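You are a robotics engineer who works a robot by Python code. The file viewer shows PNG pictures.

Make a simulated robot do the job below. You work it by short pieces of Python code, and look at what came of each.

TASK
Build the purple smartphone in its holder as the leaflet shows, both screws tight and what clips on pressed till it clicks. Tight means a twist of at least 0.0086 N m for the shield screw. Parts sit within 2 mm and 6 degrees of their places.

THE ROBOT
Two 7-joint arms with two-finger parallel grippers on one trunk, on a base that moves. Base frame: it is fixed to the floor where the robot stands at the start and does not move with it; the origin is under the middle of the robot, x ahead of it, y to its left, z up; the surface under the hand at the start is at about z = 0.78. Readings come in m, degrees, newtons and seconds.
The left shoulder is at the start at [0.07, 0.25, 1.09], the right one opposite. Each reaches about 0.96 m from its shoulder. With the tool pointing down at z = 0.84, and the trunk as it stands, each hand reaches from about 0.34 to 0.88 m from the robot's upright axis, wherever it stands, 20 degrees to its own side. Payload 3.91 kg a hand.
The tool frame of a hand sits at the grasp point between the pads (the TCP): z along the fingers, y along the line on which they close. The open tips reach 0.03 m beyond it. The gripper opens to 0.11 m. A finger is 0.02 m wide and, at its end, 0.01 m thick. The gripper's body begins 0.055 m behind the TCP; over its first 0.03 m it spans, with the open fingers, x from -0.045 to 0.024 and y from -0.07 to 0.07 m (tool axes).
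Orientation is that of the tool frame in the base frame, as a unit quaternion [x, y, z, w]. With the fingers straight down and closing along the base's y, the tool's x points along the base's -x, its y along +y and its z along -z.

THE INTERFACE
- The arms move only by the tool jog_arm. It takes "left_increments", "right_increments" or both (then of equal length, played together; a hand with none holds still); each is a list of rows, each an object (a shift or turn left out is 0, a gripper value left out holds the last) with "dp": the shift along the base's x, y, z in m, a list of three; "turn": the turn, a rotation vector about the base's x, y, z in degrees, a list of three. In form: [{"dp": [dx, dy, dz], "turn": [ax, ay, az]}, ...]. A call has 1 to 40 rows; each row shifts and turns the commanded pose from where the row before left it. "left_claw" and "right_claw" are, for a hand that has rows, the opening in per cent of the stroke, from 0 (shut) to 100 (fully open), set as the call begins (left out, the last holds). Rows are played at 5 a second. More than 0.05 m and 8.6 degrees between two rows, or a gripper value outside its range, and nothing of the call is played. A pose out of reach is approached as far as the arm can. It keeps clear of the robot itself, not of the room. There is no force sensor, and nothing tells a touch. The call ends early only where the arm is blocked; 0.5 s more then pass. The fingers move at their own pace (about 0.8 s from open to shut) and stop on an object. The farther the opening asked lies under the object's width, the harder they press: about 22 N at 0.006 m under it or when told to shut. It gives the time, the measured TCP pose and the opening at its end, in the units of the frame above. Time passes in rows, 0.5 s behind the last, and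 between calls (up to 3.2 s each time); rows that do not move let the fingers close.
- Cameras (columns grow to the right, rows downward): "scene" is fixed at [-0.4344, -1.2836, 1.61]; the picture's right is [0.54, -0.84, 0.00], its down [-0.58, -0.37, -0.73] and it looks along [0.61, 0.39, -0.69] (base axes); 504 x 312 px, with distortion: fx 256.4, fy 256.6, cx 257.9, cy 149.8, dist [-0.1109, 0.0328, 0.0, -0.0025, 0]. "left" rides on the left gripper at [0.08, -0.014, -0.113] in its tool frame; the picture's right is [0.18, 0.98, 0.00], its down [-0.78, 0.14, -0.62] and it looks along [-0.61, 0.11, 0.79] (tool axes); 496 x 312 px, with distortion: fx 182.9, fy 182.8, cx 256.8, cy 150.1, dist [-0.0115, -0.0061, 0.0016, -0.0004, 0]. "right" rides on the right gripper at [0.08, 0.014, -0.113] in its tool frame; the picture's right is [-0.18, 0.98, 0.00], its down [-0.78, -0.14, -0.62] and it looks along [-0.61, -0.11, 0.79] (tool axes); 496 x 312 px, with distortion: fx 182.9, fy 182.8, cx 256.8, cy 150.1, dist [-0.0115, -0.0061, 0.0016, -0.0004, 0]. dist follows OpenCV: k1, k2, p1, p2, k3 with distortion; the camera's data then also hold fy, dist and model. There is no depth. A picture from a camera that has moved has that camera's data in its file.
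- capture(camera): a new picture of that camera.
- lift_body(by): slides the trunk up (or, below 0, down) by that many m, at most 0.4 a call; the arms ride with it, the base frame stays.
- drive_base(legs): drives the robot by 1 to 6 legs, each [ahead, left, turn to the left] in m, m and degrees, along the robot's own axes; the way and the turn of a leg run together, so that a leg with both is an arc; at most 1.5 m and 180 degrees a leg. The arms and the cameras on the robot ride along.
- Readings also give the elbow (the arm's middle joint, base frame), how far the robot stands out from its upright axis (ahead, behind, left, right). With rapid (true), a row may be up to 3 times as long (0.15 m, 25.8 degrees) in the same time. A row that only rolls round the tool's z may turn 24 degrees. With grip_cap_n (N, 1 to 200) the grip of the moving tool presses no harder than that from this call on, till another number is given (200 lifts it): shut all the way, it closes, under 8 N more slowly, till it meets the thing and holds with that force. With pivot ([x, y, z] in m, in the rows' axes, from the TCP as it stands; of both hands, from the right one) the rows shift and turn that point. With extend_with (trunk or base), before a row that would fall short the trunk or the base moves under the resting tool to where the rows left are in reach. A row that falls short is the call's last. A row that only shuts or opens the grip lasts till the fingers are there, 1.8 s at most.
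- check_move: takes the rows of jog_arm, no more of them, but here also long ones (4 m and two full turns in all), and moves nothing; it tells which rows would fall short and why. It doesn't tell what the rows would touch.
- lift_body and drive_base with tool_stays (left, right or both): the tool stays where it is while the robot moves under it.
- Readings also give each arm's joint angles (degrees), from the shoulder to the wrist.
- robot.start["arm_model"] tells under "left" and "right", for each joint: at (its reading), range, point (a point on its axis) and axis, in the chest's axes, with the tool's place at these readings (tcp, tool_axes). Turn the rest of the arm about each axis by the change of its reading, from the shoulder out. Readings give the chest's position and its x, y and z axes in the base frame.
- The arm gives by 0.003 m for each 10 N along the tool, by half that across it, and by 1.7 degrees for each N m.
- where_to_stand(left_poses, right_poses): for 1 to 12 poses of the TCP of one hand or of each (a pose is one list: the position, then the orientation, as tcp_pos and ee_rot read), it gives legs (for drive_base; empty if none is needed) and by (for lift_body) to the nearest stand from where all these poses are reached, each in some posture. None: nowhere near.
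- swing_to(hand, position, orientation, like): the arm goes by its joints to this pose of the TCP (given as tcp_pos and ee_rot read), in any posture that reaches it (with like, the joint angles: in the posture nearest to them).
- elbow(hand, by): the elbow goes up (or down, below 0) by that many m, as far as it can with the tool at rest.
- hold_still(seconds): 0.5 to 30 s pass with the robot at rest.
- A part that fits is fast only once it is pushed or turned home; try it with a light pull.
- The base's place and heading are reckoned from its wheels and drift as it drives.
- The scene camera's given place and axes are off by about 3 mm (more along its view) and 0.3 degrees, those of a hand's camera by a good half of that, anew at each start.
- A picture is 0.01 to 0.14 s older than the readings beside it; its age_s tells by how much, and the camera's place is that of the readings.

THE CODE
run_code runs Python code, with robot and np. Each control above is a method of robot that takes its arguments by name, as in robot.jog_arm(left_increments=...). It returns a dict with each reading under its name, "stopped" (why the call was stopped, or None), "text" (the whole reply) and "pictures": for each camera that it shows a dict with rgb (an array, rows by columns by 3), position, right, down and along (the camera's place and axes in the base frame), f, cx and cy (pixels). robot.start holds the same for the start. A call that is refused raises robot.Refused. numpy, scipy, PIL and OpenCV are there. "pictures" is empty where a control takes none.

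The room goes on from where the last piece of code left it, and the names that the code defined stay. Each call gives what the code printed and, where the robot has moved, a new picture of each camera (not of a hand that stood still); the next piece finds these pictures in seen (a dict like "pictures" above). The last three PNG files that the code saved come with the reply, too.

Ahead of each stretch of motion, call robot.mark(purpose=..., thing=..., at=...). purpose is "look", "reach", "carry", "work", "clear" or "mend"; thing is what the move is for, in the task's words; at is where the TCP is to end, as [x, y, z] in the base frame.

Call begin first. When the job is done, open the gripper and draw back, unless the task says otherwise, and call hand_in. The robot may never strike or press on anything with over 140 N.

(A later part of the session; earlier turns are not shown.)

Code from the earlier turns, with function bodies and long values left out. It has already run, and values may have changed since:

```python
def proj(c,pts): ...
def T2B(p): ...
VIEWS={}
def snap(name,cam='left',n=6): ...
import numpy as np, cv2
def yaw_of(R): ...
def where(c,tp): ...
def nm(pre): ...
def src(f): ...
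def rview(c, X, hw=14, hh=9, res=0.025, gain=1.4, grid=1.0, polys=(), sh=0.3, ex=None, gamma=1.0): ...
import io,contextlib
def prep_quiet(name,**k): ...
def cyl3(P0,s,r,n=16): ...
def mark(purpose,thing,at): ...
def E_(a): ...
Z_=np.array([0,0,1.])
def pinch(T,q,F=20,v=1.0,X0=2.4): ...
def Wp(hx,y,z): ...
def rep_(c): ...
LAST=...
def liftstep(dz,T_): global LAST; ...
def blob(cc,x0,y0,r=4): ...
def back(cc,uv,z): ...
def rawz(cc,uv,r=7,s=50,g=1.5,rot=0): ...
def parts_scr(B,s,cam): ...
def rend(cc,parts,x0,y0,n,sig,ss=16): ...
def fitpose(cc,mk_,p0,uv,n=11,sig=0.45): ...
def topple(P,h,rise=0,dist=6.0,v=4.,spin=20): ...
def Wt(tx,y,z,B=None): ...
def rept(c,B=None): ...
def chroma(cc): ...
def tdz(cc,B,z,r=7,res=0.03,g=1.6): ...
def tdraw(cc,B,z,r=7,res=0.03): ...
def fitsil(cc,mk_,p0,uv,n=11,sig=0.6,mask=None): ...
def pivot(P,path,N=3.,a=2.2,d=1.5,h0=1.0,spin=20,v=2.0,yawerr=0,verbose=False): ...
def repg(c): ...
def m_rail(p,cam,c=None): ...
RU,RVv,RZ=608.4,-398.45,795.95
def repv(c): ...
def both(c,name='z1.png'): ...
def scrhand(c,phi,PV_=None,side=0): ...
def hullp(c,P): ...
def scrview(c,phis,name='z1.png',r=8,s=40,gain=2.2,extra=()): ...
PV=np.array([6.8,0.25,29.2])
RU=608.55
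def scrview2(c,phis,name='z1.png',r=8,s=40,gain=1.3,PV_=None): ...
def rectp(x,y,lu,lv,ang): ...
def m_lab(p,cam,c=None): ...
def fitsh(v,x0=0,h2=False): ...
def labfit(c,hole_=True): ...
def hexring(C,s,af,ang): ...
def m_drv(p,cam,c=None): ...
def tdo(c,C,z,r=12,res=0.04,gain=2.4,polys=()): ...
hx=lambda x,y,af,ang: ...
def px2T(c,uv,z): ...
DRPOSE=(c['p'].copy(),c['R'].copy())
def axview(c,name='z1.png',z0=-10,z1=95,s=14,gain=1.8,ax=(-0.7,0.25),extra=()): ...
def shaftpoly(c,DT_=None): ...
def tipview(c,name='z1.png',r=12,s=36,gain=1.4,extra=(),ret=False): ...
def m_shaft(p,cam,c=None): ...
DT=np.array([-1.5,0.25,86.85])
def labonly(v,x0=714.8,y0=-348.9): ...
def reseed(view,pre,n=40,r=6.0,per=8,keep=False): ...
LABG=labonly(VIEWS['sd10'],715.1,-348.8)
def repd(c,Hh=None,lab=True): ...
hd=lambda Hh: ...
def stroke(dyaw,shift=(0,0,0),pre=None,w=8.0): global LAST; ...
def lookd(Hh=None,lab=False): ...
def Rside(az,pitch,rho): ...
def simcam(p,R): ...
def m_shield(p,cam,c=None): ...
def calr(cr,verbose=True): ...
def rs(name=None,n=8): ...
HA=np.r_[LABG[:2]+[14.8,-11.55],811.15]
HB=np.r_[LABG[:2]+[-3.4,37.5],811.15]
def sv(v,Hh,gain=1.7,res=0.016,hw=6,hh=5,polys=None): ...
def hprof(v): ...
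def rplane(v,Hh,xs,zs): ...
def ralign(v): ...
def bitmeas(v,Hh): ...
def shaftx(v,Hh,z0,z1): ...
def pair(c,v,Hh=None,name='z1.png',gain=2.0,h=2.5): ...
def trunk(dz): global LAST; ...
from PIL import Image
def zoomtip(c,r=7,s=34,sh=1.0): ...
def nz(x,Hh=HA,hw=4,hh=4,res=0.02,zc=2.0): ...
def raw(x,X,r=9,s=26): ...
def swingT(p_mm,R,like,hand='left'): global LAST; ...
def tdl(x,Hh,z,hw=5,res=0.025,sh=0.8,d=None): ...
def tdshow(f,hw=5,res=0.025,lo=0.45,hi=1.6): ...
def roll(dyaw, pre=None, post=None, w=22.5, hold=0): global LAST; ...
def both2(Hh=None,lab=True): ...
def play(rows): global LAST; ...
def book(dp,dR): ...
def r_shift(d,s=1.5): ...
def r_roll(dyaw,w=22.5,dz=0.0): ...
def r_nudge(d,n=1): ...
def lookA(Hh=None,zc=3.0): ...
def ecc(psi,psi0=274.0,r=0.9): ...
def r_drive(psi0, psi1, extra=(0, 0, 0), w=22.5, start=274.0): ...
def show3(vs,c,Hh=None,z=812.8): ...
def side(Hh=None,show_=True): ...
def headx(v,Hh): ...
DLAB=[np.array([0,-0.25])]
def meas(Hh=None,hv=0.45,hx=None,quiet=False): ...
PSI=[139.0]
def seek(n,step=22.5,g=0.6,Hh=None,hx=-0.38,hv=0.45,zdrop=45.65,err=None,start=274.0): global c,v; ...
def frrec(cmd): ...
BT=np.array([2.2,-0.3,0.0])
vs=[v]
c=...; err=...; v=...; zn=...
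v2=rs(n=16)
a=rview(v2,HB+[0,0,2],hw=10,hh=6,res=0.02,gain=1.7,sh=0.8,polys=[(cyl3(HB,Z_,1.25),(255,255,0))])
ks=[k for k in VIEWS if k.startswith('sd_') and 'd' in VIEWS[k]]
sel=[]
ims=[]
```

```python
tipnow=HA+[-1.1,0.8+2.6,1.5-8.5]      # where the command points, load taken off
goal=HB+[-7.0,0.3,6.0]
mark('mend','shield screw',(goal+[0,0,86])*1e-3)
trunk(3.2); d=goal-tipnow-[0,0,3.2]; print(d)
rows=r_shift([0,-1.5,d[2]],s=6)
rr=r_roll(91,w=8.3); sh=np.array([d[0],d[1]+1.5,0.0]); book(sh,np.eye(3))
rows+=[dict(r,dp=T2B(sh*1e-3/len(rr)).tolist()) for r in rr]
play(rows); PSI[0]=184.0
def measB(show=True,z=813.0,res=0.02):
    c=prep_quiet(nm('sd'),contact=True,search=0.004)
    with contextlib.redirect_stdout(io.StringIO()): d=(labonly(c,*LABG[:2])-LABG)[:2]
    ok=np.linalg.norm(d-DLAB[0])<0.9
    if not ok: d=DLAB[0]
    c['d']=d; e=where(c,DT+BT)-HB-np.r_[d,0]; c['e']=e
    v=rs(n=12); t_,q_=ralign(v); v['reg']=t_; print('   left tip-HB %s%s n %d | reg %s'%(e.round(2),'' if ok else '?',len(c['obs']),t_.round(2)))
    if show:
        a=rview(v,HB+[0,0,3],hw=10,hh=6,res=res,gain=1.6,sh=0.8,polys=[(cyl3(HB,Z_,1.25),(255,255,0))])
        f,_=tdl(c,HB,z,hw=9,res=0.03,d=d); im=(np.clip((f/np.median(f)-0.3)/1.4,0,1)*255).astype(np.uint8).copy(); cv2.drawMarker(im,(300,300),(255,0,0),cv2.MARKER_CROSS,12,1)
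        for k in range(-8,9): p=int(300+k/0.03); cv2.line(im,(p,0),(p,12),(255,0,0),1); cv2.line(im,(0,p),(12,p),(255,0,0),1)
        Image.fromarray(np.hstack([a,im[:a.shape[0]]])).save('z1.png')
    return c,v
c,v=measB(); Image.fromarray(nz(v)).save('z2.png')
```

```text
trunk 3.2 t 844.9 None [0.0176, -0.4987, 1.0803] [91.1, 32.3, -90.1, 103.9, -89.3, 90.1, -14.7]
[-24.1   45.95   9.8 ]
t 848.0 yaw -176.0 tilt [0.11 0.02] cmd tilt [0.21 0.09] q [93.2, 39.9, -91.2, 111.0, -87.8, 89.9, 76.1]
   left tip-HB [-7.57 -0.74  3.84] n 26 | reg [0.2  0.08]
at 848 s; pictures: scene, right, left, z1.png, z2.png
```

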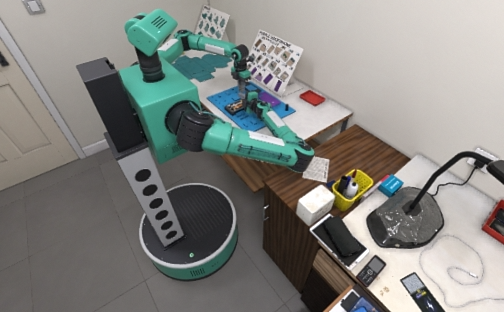

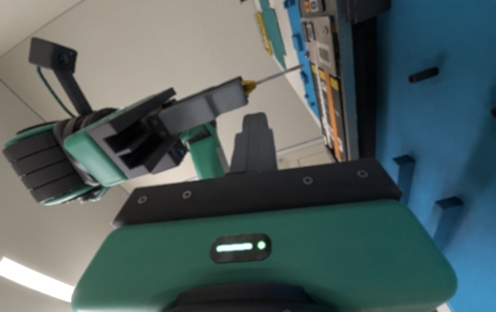

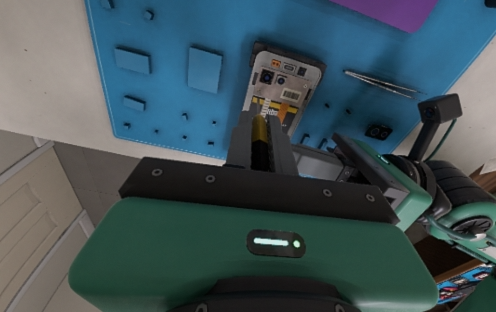

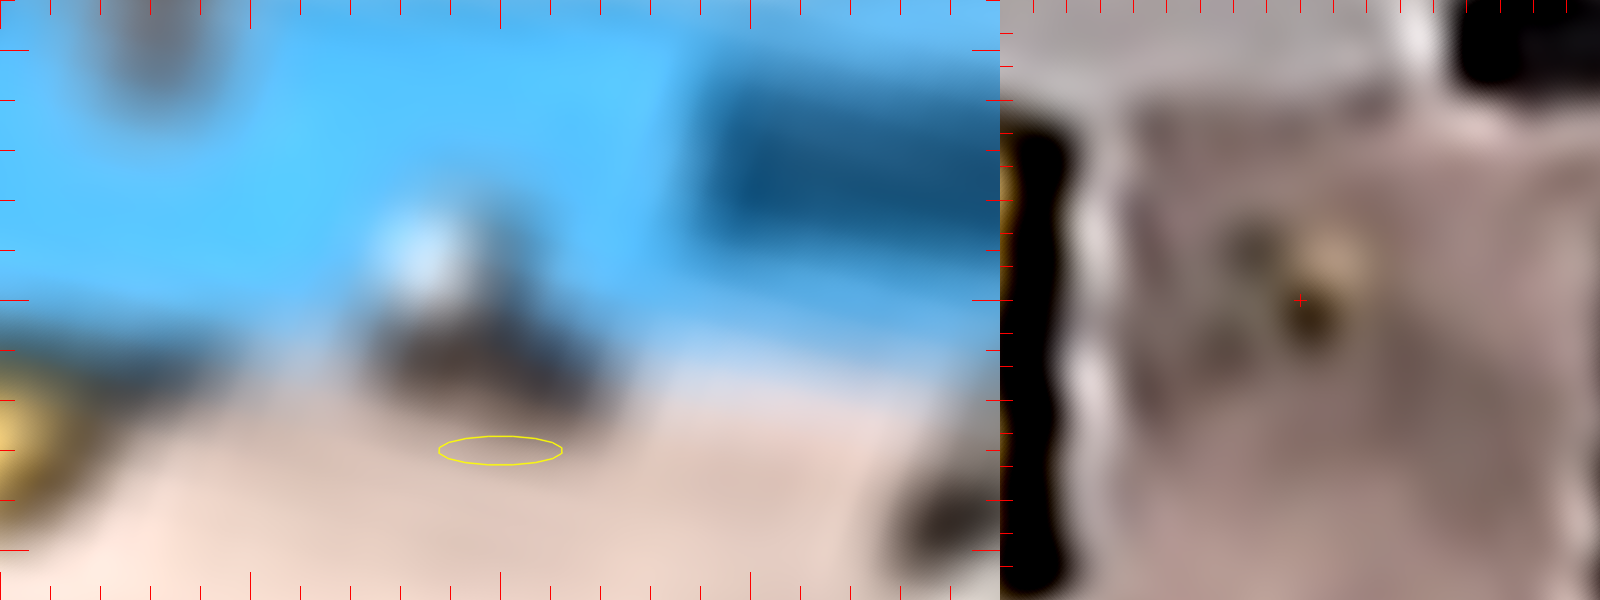

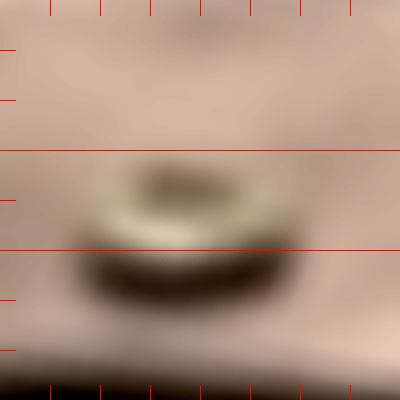

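```python
play(r_shift([1.6,0.6,-4.7],s=1.0)); c,v=measB()
```

```text
t 849.3 yaw -176.2 tilt [0.11 0.02] cmd tilt [0.21 0.09] q [92.7, 39.8, -91.5, 110.6, -88.2, 89.6, 75.7]
   left tip-HB [-5.87 -0.02 -1.17] n 27 | reg [ 0.27 -0.01]
at 849 s; pictures: scene, left, z1.png
```

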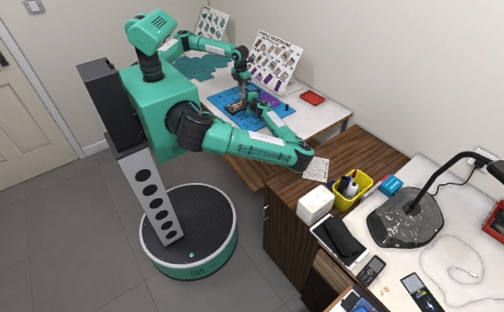

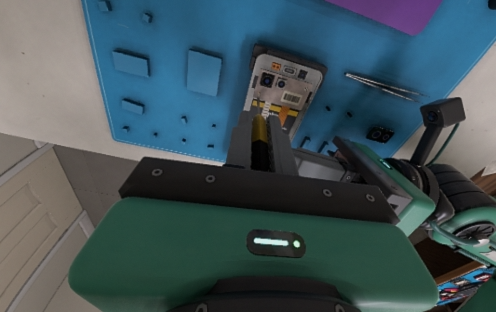

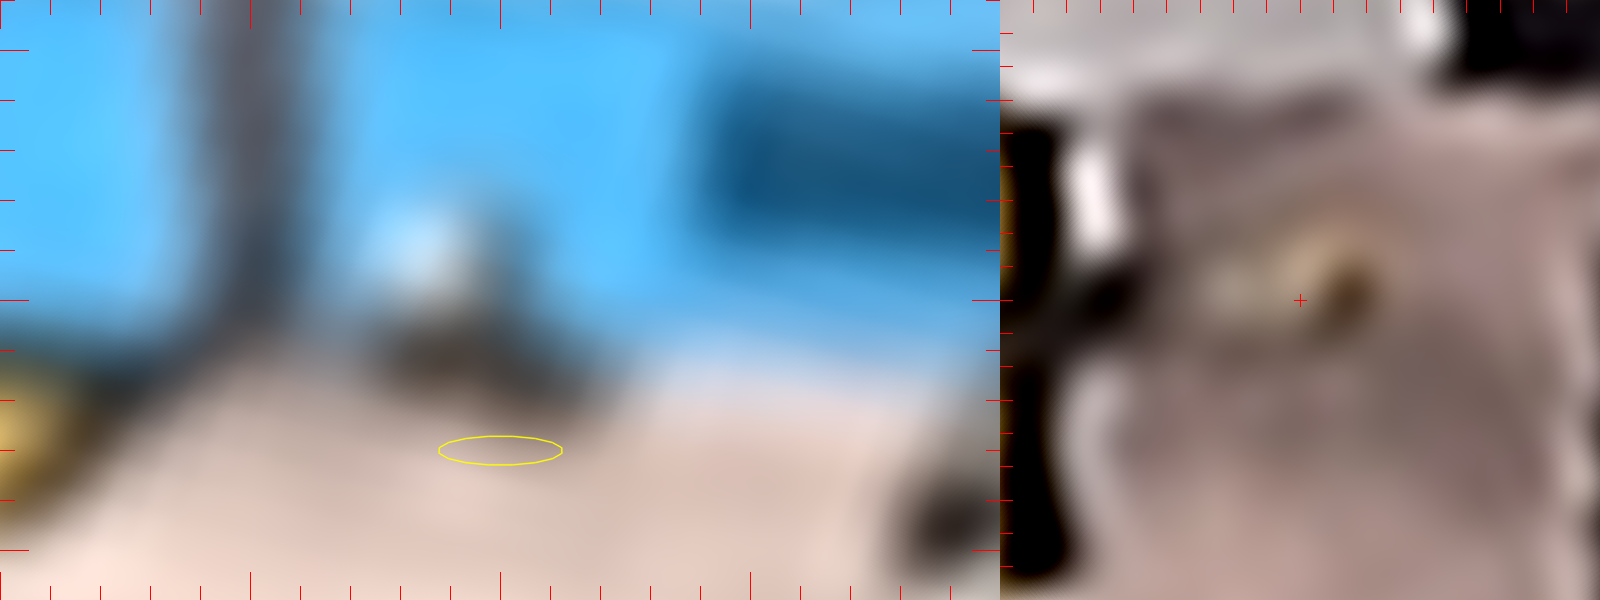

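```python
print(bitmeas(v,HB+[-5.5,0,0]))
play(r_shift([0.5,0,-0.8],s=0.5)); c,v=measB(); print(bitmeas(v,HB+[-5,0,0]))
```

```text
(np.float64(0.31249999999997025), np.float64(46.264761599898115))
t 850.0 yaw -176.2 tilt [0.11 0.02] cmd tilt [0.21 0.09] q [92.6, 39.7, -91.5, 110.6, -88.3, 89.5, 75.7]
   left tip-HB [-5.72 -0.57 -2.13] n 28 | reg [ 0.43 -0.07]
(np.float64(-0.27500000000002744), np.float64(45.41500578075624))
at 850 s; pictures: scene, z1.png
```

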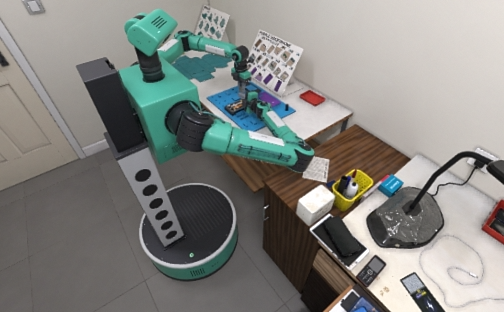

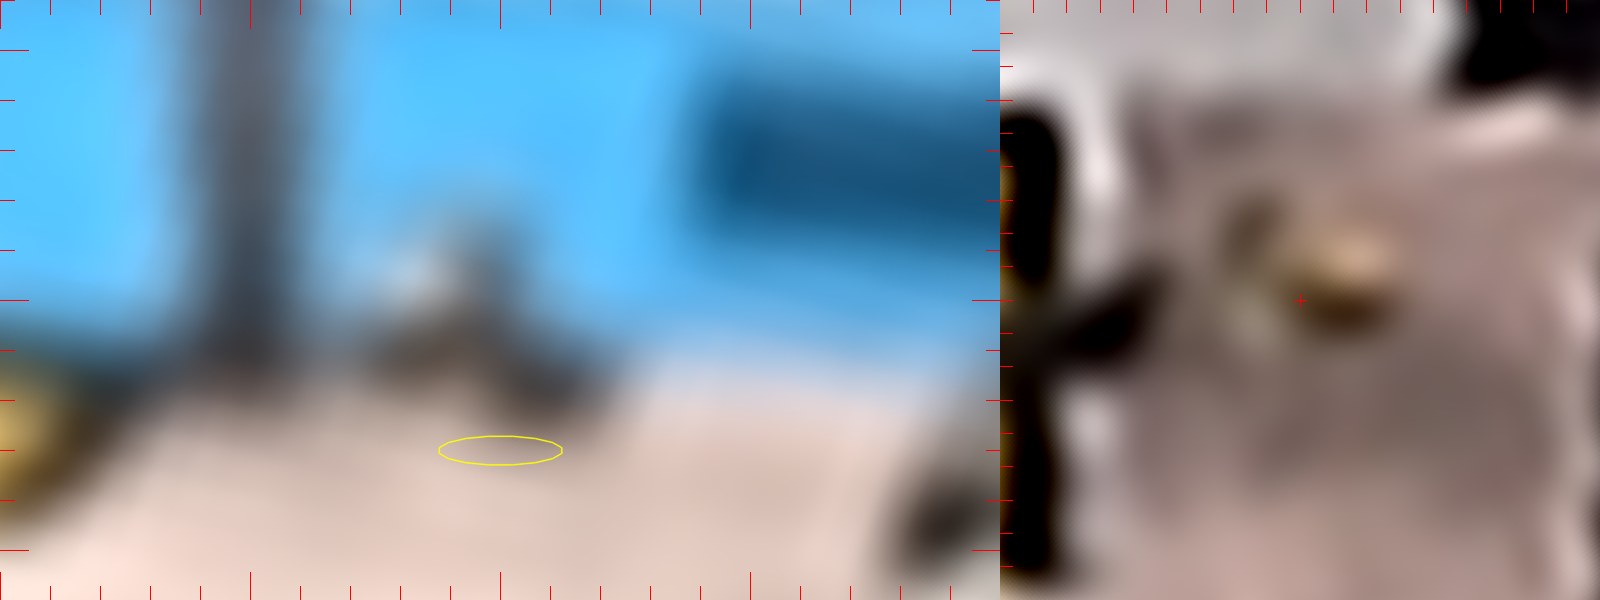

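```python
play(r_shift([0.8,0.5,0.0],s=0.35)+r_shift([1.0,0,1.4],s=0.35)); c,v=measB(); print(bitmeas(v,HB+[-4,0,0]))
```

```text
t 851.7 yaw -176.2 tilt [0.11 0.02] cmd tilt [0.21 0.09] q [92.7, 39.9, -91.4, 110.4, -88.3, 89.6, 75.3]
   left tip-HB [-3.8   1.11 -0.95] n 27 | reg [0.27 0.05]
(np.float64(1.0499999999999674), np.float64(46.29215594679095))
at 852 s; pictures: scene, z1.png
```

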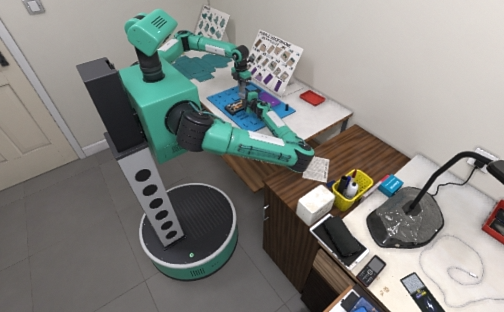

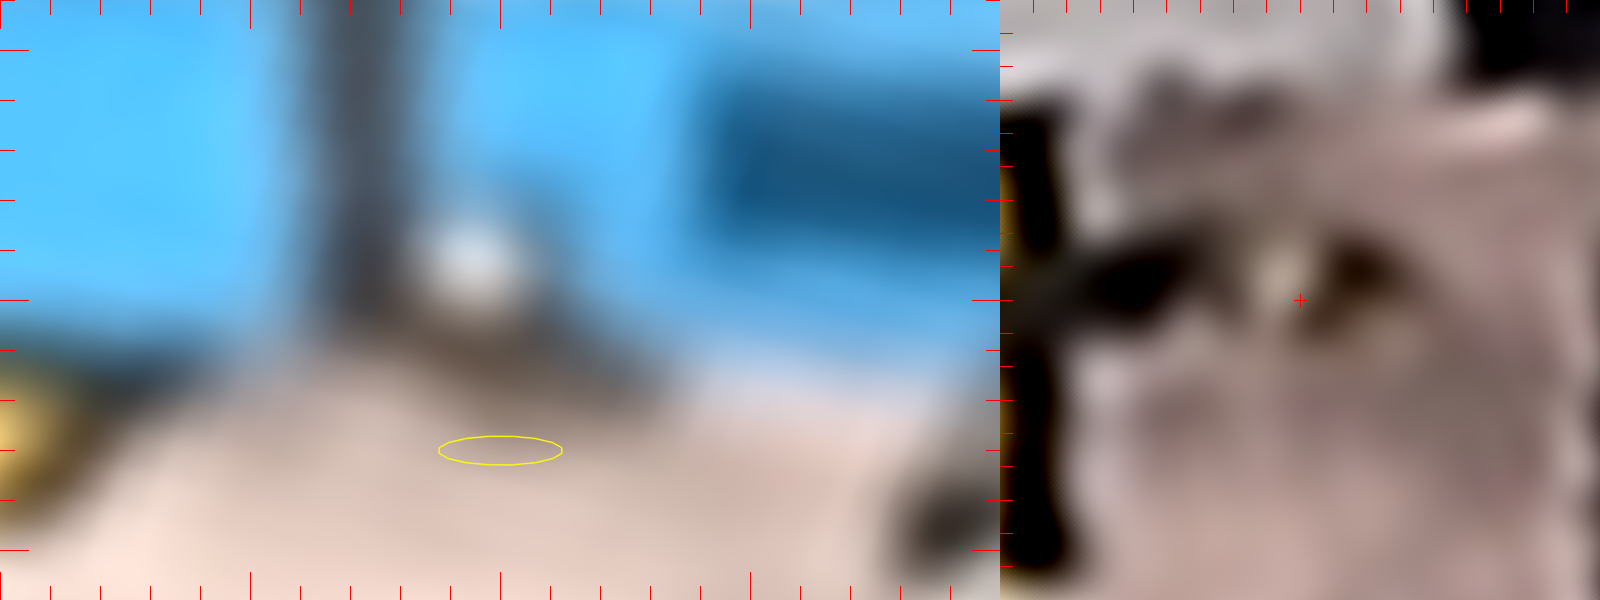

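```python
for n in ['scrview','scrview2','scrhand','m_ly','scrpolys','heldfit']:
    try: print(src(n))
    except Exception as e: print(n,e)
ks=[k for k in VIEWS if k.startswith('Rs')][-4:]
v2=rs(n=24); ralign(v2)
ims=[rview(x,HB+[0,0,3],hw=7,hh=4.5,res=0.015,gain=1.6,sh=1.6) for x in [VIEWS[ks[0]],VIEWS[ks[2]],v2]]
c2=snap(nm('top'),n=24); c2.update({k:c[k] for k in ('position','right','down','along')})
f,_=tdl(c2,HB,812.8,hw=7,res=14/600,d=c['d'],sh=1.2); im=(np.clip((f/np.median(f)-0.3)/1.3,0,1)*255).astype(np.uint8).copy(); cv2.drawMarker(im,(300,300),(255,0,0),cv2.MARKER_CROSS,12,1)
pad=np.zeros((600,ims[0].shape[1],3),np.uint8); pad[:600,:600]=im[:600,:600]
Image.fromarray(np.vstack([np.hstack(ims[:2]),np.hstack([ims[2],pad])])).save('z1.png')
```

```text
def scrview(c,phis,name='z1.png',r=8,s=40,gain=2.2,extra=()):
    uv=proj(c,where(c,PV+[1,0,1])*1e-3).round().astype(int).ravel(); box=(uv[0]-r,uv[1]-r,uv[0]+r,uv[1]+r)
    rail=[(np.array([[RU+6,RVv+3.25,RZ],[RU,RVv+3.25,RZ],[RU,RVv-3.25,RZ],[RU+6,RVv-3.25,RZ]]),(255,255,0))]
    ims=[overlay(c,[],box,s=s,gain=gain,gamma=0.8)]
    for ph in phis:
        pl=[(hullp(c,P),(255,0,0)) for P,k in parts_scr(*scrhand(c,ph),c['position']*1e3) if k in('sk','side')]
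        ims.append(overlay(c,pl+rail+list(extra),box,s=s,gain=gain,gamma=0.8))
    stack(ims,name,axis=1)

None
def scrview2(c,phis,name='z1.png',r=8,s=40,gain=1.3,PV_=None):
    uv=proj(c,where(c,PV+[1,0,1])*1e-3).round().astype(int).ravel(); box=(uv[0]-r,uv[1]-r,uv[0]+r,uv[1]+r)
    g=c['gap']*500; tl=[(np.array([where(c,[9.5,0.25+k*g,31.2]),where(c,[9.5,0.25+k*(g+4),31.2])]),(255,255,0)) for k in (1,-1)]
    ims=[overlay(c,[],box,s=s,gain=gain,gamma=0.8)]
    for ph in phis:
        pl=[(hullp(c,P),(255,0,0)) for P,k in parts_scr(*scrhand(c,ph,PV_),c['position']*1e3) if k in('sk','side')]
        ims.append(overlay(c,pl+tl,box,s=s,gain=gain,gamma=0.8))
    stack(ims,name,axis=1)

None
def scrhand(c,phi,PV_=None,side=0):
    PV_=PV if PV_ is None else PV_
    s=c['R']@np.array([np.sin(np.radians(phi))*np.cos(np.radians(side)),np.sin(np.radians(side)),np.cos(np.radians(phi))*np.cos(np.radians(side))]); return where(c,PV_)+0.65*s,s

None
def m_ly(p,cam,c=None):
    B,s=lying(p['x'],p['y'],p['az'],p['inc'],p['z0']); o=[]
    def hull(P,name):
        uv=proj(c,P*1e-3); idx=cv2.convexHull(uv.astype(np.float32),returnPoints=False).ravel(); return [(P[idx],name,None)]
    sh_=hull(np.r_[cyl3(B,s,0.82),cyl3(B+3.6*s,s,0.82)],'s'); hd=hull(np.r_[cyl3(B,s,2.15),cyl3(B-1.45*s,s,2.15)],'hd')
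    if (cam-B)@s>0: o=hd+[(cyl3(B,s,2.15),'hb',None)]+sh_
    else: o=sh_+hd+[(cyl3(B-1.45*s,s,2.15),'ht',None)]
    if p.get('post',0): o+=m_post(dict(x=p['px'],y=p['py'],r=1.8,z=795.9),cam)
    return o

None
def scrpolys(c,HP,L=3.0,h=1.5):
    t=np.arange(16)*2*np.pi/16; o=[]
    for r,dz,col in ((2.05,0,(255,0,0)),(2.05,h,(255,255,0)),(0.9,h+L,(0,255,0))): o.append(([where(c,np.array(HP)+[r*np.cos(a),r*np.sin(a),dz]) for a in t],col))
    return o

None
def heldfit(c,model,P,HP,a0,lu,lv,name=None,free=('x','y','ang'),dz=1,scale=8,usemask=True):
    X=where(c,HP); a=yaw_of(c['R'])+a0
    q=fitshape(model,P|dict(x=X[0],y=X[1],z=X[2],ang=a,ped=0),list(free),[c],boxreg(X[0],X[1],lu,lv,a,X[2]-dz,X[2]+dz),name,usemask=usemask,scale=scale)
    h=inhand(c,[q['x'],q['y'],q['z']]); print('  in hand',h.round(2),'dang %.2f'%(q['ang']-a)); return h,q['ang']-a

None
at 852 s; pictures: z1.png
```

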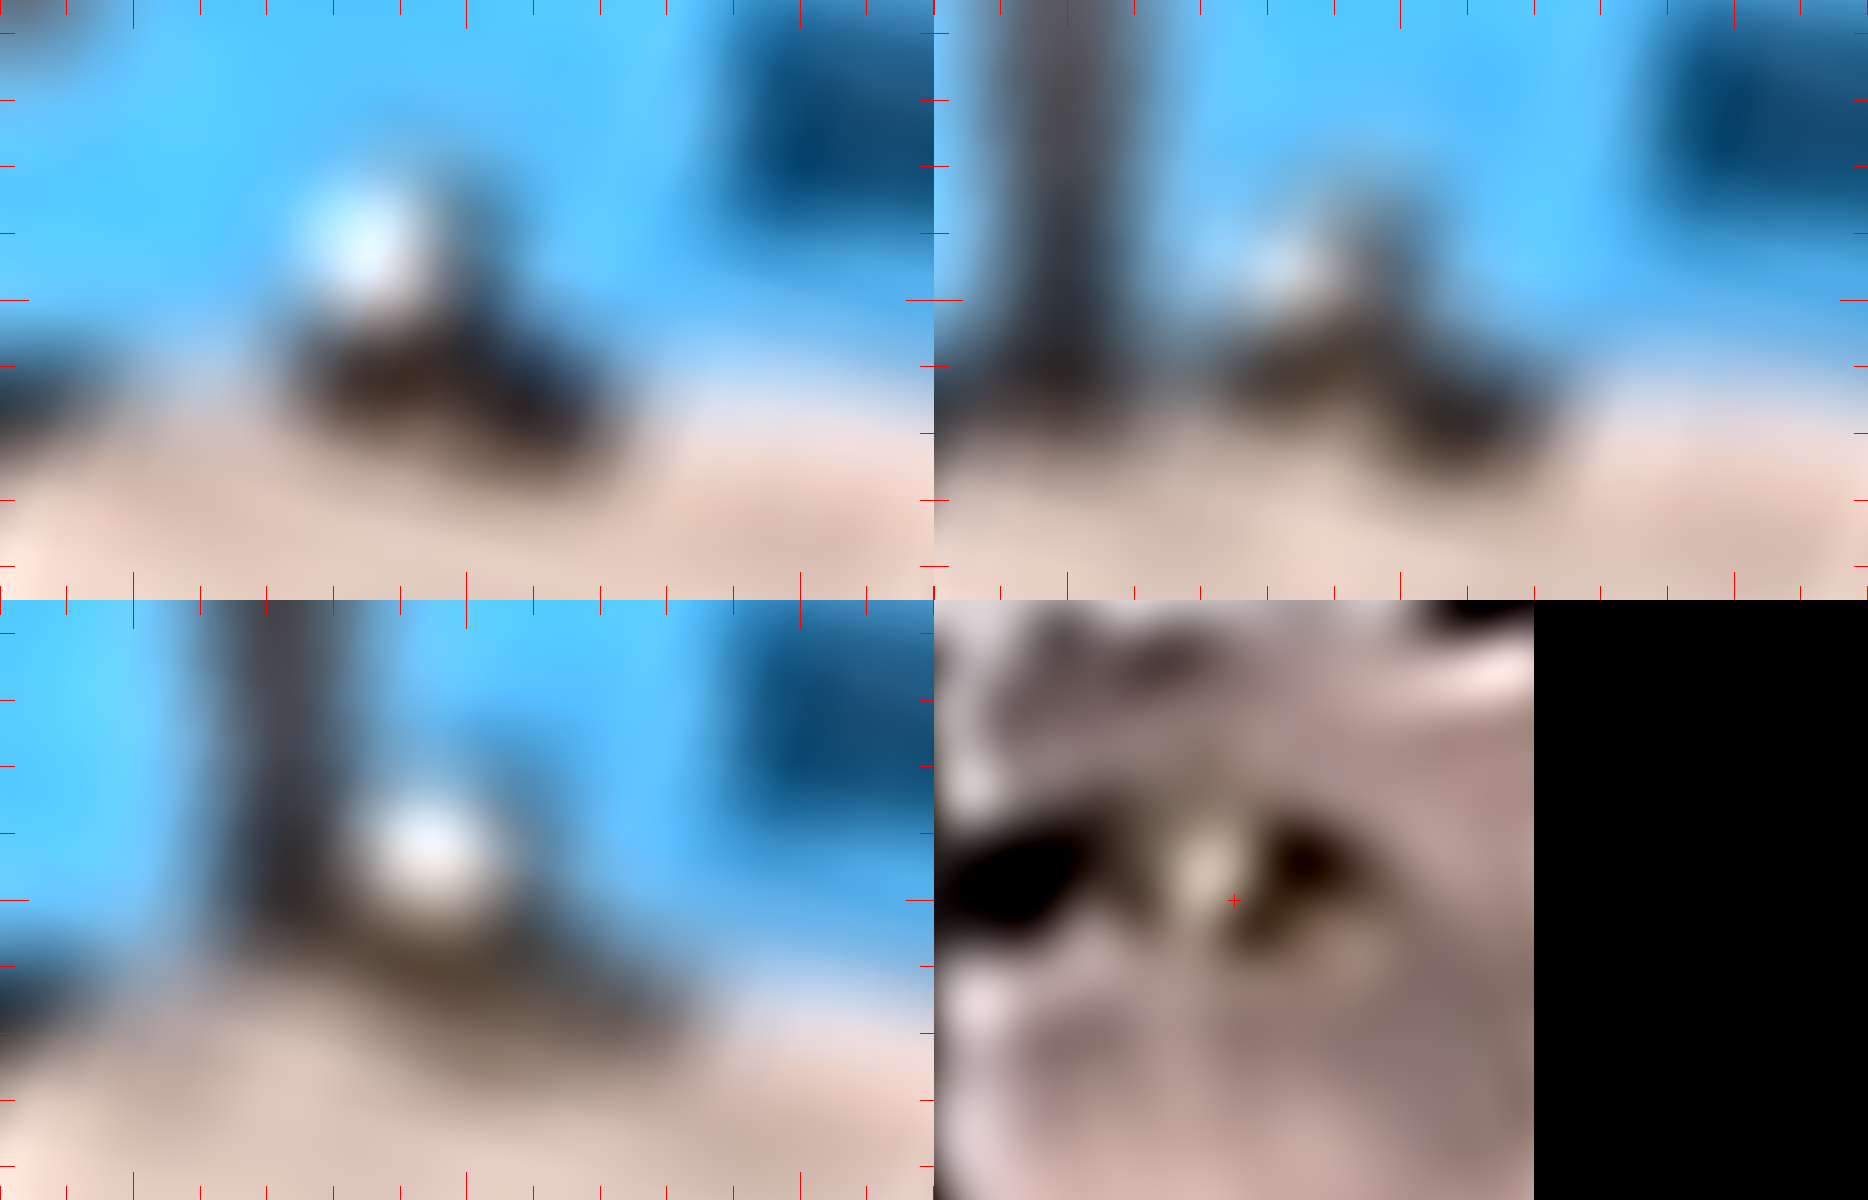

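```python
def hullv(x,P):
    uv=proj(x,P*1e-3); return P[cv2.convexHull(uv.astype(np.float32),returnPoints=False).ravel()]
def scrpoly(x,Hc,tau,az=0,off=(0,0,0)):
    s=np.array([np.sin(np.radians(tau))*np.cos(np.radians(az)),np.sin(np.radians(tau))*np.sin(np.radians(az)),-np.cos(np.radians(tau))]); B=np.array(Hc)+0.65*s+off
    return [(hullv(x,np.r_[cyl3(B,s,2.15,24),cyl3(B-0.7*s,s,2.15,24),cyl3(B-1.35*s,s,1.6,24)]),(255,0,0)),(hullv(x,np.r_[cyl3(B,s,0.82),cyl3(B+3.6*s,s,0.82)]),(255,0,0))]
OFFB=np.array([0.75,0.15,0.75])
def ov(x,Hc,tau,az=0): return rview(x,HB+[0,0,3],hw=6,hh=4,res=0.019,gain=1.6,sh=1.6,polys=scrpoly(x,HB+Hc,tau,az,OFFB)+[(cyl3(HB+OFFB,Z_,1.25),(255,255,0))])
x0=VIEWS[ks[0]]
Image.fromarray(np.vstack([np.hstack([ov(x0,np.array([-2.2,0,2.3]),42),ov(x0,np.array([-2.1,0,2.3]),55),ov(x0,np.array([-2.1,0,2.25]),68)]),
  np.hstack([ov(v2,np.array([-1.0,0,2.9]),45),ov(v2,np.array([-1.0,0,2.6]),57),ov(v2,np.array([-1.0,0,2.25]),70)])])).save('z1.png')
```

```text
at 852 s; pictures: z1.png
```

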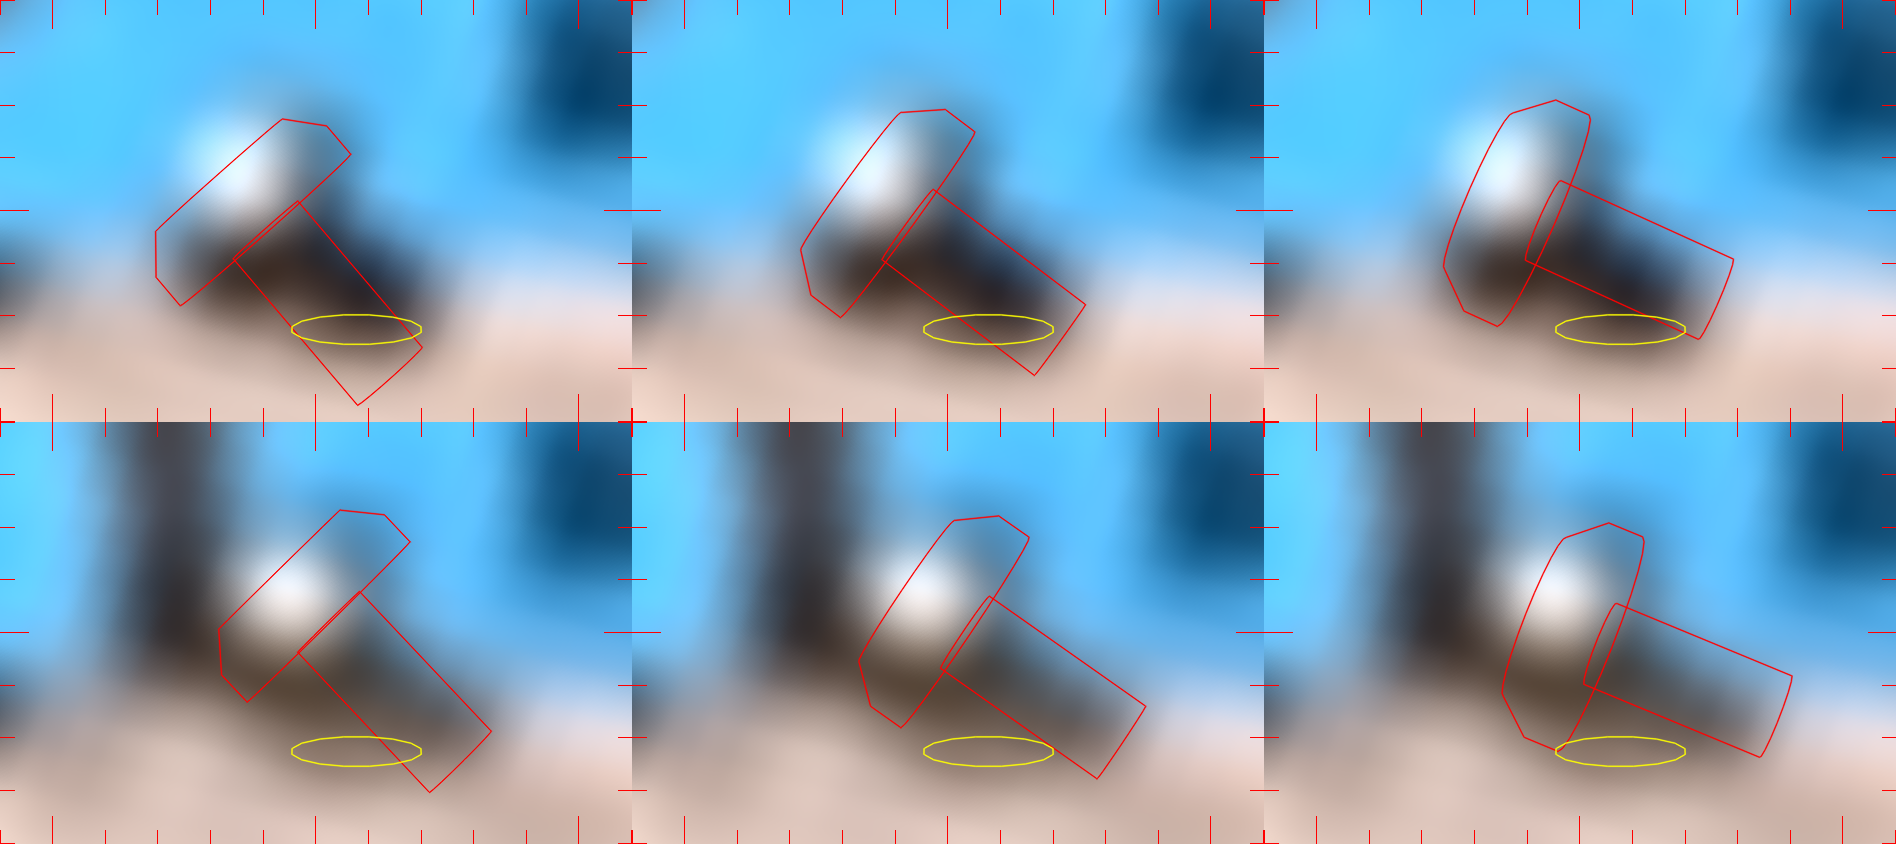

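```python
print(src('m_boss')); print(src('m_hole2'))
for k,x in list(globals().items()):
    if isinstance(x,dict) and 'x' in x and 'y' in x and len(x)<25 and not k.startswith('_'):
        try:
            xx,yy=float(x['x']),float(x['y']); xx*=1e3 if abs(xx)<2 else 1; yy*=1e3 if abs(yy)<2 else 1
            if 'r1' in x or 'ri' in x or 'r0' in x or 'rh' in x or 'r2' in x: print(k,{a:round(float(b),2) for a,b in x.items() if np.isscalar(b)})
        except Exception: pass
print(PV,RU,RVv,RZ, DRPOSE)
ks=list(VIEWS); i=ks.index('Rref'); 
for k in ks[i-75:i]:
    x=VIEWS[k]
    if x.get('cam')=='left' and 'p' in x: print(k,(x['p']*1e3).round(1),'yaw %.0f'%(yaw_of(x['R'])%360),'gap',x['gap'],'off',x.get('off',np.zeros(3)).round(1))
```

```text
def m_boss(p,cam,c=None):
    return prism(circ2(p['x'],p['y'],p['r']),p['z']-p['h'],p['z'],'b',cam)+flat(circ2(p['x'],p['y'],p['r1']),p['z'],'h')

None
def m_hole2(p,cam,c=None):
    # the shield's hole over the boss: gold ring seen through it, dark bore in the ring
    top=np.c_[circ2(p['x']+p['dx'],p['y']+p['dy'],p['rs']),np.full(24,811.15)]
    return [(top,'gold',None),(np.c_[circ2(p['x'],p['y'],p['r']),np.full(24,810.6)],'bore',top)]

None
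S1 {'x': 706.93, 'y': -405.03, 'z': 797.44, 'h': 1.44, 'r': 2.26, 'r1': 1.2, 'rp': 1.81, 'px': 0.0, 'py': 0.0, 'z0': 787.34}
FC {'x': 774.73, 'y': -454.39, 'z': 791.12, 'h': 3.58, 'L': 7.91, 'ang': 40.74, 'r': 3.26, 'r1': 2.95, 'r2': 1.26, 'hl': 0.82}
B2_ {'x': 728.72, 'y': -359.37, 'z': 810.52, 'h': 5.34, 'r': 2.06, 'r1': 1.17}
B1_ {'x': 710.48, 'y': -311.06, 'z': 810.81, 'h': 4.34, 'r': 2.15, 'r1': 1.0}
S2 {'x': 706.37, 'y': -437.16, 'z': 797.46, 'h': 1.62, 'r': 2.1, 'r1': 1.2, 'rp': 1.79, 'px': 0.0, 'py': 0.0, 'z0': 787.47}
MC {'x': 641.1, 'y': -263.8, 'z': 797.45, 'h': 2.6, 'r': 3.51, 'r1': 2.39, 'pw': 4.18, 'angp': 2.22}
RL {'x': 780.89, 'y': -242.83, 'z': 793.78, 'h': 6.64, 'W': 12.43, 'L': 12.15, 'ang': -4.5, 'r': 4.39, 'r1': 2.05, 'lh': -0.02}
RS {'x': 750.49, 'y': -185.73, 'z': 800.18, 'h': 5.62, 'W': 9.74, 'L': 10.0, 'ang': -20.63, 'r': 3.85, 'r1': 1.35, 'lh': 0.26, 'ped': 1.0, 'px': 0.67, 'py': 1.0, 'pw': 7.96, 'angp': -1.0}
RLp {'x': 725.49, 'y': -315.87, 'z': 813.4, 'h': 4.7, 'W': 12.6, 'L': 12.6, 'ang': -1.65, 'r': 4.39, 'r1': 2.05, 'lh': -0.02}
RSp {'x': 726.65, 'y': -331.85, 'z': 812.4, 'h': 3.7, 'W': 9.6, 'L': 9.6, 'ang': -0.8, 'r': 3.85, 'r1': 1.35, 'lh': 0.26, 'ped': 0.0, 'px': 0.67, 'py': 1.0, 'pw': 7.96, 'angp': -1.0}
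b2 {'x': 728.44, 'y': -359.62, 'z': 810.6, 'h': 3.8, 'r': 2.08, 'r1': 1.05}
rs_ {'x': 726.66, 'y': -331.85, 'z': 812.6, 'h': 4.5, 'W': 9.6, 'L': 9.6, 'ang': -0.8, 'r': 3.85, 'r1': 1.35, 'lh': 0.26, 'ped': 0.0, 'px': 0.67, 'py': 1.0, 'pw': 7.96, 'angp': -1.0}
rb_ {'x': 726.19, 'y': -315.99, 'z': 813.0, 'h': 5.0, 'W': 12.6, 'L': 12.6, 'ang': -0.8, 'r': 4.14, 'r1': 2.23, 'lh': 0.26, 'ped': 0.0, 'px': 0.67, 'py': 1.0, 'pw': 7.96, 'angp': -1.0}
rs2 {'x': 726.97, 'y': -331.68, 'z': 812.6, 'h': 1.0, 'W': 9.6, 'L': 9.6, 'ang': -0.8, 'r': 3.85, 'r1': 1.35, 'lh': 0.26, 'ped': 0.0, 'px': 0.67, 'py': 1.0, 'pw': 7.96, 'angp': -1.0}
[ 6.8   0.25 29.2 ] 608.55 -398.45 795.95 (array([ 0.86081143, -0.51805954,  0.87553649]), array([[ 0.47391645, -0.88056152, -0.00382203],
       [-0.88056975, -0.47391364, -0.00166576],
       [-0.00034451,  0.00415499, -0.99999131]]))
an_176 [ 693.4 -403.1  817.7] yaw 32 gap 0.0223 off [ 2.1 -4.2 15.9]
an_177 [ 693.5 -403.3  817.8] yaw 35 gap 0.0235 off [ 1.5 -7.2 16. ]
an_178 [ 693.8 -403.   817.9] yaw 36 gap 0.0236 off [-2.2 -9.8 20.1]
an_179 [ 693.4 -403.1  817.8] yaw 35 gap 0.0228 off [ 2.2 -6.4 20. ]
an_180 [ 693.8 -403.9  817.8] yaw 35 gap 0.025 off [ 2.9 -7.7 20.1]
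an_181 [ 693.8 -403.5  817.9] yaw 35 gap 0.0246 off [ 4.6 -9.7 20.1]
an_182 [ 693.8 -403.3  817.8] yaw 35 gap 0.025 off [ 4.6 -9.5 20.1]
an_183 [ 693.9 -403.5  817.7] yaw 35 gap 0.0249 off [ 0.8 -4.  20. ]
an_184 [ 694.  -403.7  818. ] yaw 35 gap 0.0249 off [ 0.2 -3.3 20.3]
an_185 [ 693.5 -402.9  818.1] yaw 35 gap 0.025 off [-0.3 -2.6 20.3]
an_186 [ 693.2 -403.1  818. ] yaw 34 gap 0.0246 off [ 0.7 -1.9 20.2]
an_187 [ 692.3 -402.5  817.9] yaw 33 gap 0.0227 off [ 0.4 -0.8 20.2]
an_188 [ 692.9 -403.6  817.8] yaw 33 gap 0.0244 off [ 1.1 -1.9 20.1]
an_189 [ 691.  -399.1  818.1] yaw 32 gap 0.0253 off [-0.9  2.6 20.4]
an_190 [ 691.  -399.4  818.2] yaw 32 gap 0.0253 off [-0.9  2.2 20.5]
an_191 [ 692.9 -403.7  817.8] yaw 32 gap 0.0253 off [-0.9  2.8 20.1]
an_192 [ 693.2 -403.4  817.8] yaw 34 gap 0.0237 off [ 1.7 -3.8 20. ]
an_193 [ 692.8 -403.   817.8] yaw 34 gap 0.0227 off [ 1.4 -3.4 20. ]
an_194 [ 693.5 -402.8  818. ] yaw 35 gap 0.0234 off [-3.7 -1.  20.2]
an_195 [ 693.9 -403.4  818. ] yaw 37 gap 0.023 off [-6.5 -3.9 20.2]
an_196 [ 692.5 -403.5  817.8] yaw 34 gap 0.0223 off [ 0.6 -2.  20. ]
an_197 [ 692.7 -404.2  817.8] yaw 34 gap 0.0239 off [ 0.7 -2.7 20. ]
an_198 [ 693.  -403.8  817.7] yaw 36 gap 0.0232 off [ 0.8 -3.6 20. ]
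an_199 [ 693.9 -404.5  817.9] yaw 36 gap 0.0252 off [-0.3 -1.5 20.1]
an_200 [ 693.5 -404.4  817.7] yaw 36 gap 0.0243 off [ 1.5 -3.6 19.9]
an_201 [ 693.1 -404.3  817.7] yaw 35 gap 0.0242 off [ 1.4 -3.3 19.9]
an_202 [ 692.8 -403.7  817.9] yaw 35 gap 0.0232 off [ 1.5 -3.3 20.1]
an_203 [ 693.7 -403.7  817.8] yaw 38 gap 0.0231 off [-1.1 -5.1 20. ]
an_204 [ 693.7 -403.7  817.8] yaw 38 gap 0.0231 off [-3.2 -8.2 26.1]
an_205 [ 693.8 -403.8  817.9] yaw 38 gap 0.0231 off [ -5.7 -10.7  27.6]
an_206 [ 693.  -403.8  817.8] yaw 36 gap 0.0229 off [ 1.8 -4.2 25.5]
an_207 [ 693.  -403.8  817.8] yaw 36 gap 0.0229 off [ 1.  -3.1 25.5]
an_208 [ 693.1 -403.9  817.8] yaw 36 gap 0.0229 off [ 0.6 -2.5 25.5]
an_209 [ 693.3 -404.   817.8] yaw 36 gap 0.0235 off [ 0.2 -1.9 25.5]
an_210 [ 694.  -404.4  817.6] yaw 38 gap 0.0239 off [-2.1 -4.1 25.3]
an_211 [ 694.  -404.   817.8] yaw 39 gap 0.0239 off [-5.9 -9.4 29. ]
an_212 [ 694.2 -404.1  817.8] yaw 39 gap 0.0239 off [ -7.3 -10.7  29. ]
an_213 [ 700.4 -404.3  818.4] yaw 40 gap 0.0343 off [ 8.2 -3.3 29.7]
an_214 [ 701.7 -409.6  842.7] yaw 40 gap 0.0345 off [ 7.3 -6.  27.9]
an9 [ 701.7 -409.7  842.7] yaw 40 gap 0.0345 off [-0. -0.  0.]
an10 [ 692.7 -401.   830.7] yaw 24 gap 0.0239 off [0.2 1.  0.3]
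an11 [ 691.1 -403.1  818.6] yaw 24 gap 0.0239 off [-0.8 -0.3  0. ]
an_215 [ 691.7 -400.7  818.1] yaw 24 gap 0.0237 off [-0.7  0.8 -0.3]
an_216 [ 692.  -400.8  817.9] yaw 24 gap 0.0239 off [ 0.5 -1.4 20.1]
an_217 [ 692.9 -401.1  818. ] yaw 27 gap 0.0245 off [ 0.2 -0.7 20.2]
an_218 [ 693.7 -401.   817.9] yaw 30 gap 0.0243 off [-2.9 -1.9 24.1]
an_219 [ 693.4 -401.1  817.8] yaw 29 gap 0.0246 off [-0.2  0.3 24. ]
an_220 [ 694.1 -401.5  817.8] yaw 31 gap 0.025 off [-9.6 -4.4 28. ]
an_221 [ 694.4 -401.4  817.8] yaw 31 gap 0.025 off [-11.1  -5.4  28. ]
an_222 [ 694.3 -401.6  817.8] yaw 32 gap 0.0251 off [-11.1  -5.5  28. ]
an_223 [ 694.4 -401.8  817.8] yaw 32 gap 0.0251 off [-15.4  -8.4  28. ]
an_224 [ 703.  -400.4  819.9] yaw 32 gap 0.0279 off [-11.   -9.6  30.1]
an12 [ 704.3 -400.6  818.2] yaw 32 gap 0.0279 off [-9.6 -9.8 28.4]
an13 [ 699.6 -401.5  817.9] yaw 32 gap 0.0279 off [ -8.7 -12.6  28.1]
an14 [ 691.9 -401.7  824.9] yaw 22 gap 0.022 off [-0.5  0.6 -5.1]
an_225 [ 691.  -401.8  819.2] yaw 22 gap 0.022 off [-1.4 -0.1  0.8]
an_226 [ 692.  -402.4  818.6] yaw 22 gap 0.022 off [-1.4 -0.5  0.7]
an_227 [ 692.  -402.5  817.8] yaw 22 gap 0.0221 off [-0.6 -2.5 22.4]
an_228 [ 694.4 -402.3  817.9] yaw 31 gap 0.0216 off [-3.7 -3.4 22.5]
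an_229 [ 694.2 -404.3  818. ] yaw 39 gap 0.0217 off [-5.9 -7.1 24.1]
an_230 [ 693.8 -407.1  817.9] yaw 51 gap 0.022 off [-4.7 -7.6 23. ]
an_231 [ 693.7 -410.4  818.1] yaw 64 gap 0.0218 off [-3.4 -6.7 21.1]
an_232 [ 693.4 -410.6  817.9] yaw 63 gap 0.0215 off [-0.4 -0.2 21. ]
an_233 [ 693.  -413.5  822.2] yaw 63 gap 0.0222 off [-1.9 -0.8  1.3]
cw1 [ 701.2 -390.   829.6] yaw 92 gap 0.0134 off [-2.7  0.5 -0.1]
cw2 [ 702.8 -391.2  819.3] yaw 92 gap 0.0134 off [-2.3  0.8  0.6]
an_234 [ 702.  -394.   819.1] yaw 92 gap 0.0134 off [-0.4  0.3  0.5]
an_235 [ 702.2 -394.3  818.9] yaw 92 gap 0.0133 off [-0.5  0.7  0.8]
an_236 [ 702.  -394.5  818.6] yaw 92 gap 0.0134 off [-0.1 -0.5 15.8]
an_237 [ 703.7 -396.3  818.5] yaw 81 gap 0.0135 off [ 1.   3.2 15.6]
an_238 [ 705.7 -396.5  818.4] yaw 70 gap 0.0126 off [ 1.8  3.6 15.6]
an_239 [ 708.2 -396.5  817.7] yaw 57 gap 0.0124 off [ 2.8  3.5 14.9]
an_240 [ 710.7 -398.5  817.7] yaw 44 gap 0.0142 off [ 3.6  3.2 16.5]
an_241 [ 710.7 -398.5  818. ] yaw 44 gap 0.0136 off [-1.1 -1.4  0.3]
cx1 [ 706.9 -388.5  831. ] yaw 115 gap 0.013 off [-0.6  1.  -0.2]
at 852 s; pictures: none, as the robot has not moved
```

```python
ks=list(VIEWS); i0=ks.index('sd10'); 
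for j,k in enumerate(ks[:i0]):
    x=VIEWS[k]
    if x.get('cam')=='left' and 'p' in x and j>i0-420:
        p=x['p']*1e3
        if p[2]<856 and (np.hypot(*(p-HB)[:2])<11 or np.hypot(*(p-HA)[:2])<11) and x['gap']<0.012:
            print(j,k,'A' if np.hypot(*(p-HA)[:2])<11 else 'B',p.round(1),'tip-shield %.2f'%(p[2]-31.2-811.15),'yaw %.0f'%(yaw_of(x['R'])%360),'gap',x['gap'],'off',x.get('off',np.zeros(3)).round(1))
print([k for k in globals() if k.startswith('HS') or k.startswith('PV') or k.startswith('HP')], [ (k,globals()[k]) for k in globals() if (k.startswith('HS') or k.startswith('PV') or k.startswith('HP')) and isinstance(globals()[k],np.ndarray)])
j=[j for j,k in enumerate(ks[:i0]) if VIEWS[k].get('cam')=='left' and 'p' in VIEWS[k] and abs(VIEWS[k]['p'][0]*1e3-605)<12 and abs(VIEWS[k]['p'][1]*1e3+399)<8 and j>i0-200]
for q in range(j[0]-8,j[-1]+2):
    x=VIEWS[ks[q]]
    if x.get('cam')=='left' and 'p' in x: print(q,ks[q],(x['p']*1e3).round(1),'yaw %.0f'%(yaw_of(x['R'])%360),'gap',x['gap'])
```

```text
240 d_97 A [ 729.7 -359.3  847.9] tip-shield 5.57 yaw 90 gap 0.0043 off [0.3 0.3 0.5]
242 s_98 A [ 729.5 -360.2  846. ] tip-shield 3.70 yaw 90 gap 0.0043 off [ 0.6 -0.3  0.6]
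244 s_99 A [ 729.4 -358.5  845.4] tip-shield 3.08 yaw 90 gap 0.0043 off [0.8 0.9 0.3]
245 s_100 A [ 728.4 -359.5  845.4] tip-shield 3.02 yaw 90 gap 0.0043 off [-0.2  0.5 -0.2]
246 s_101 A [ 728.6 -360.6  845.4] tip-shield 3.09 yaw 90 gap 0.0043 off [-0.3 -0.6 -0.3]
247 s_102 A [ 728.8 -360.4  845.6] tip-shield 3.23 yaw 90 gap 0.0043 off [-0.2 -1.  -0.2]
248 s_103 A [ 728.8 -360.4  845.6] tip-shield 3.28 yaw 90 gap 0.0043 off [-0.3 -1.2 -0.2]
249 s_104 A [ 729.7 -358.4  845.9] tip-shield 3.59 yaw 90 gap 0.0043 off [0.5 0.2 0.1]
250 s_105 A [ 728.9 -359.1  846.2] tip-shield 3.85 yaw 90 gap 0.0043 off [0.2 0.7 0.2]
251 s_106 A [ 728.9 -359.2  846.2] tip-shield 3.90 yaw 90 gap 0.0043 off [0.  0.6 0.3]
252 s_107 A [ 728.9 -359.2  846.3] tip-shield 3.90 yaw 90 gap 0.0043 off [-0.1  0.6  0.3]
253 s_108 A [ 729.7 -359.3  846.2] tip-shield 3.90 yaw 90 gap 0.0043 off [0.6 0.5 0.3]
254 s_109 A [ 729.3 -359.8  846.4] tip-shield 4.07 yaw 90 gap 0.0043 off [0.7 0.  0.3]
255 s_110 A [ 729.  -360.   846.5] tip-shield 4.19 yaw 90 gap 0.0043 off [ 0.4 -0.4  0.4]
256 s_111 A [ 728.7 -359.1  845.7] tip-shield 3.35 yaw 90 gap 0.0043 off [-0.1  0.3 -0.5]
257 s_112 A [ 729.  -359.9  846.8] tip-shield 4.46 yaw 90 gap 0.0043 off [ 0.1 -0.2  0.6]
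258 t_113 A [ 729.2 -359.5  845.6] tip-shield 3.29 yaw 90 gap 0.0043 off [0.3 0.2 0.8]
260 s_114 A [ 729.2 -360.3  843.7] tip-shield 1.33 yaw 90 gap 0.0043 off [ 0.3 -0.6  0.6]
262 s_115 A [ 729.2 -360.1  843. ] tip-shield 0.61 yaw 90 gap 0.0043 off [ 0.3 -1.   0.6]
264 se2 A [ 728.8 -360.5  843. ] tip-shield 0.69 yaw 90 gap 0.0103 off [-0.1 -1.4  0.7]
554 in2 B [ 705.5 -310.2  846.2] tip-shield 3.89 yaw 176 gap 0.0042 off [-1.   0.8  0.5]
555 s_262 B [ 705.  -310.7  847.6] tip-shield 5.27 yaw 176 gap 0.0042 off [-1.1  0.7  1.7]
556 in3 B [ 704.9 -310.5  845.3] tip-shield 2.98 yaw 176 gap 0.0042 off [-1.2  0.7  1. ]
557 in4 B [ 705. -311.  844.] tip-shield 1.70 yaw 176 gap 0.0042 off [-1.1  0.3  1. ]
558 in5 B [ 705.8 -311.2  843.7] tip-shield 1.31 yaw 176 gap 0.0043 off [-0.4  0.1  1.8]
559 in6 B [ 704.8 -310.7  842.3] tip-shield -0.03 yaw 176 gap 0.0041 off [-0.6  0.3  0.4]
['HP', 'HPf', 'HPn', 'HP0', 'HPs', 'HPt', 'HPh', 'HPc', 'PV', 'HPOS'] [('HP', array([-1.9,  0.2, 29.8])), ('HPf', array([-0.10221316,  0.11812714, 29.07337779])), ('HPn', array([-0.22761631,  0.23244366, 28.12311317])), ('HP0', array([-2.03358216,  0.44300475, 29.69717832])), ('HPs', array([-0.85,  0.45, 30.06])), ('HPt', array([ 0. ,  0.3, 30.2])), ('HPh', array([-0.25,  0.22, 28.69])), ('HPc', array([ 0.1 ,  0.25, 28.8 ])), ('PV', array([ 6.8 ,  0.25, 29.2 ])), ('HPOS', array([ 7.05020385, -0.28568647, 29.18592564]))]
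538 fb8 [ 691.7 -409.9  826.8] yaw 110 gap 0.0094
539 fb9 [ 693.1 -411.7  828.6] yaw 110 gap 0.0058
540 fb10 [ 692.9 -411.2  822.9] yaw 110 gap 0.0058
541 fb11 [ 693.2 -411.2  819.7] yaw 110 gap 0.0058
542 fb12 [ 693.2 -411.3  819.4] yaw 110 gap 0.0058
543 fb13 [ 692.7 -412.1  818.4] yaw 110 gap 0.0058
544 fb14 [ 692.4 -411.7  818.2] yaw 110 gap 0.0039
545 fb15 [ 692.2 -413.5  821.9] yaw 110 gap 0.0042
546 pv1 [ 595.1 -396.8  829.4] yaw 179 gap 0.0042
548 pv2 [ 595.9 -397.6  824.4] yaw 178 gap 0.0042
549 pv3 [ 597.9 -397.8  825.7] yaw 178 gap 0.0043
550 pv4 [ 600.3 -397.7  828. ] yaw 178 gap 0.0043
at 852 s; pictures: none, as the robot has not moved
```

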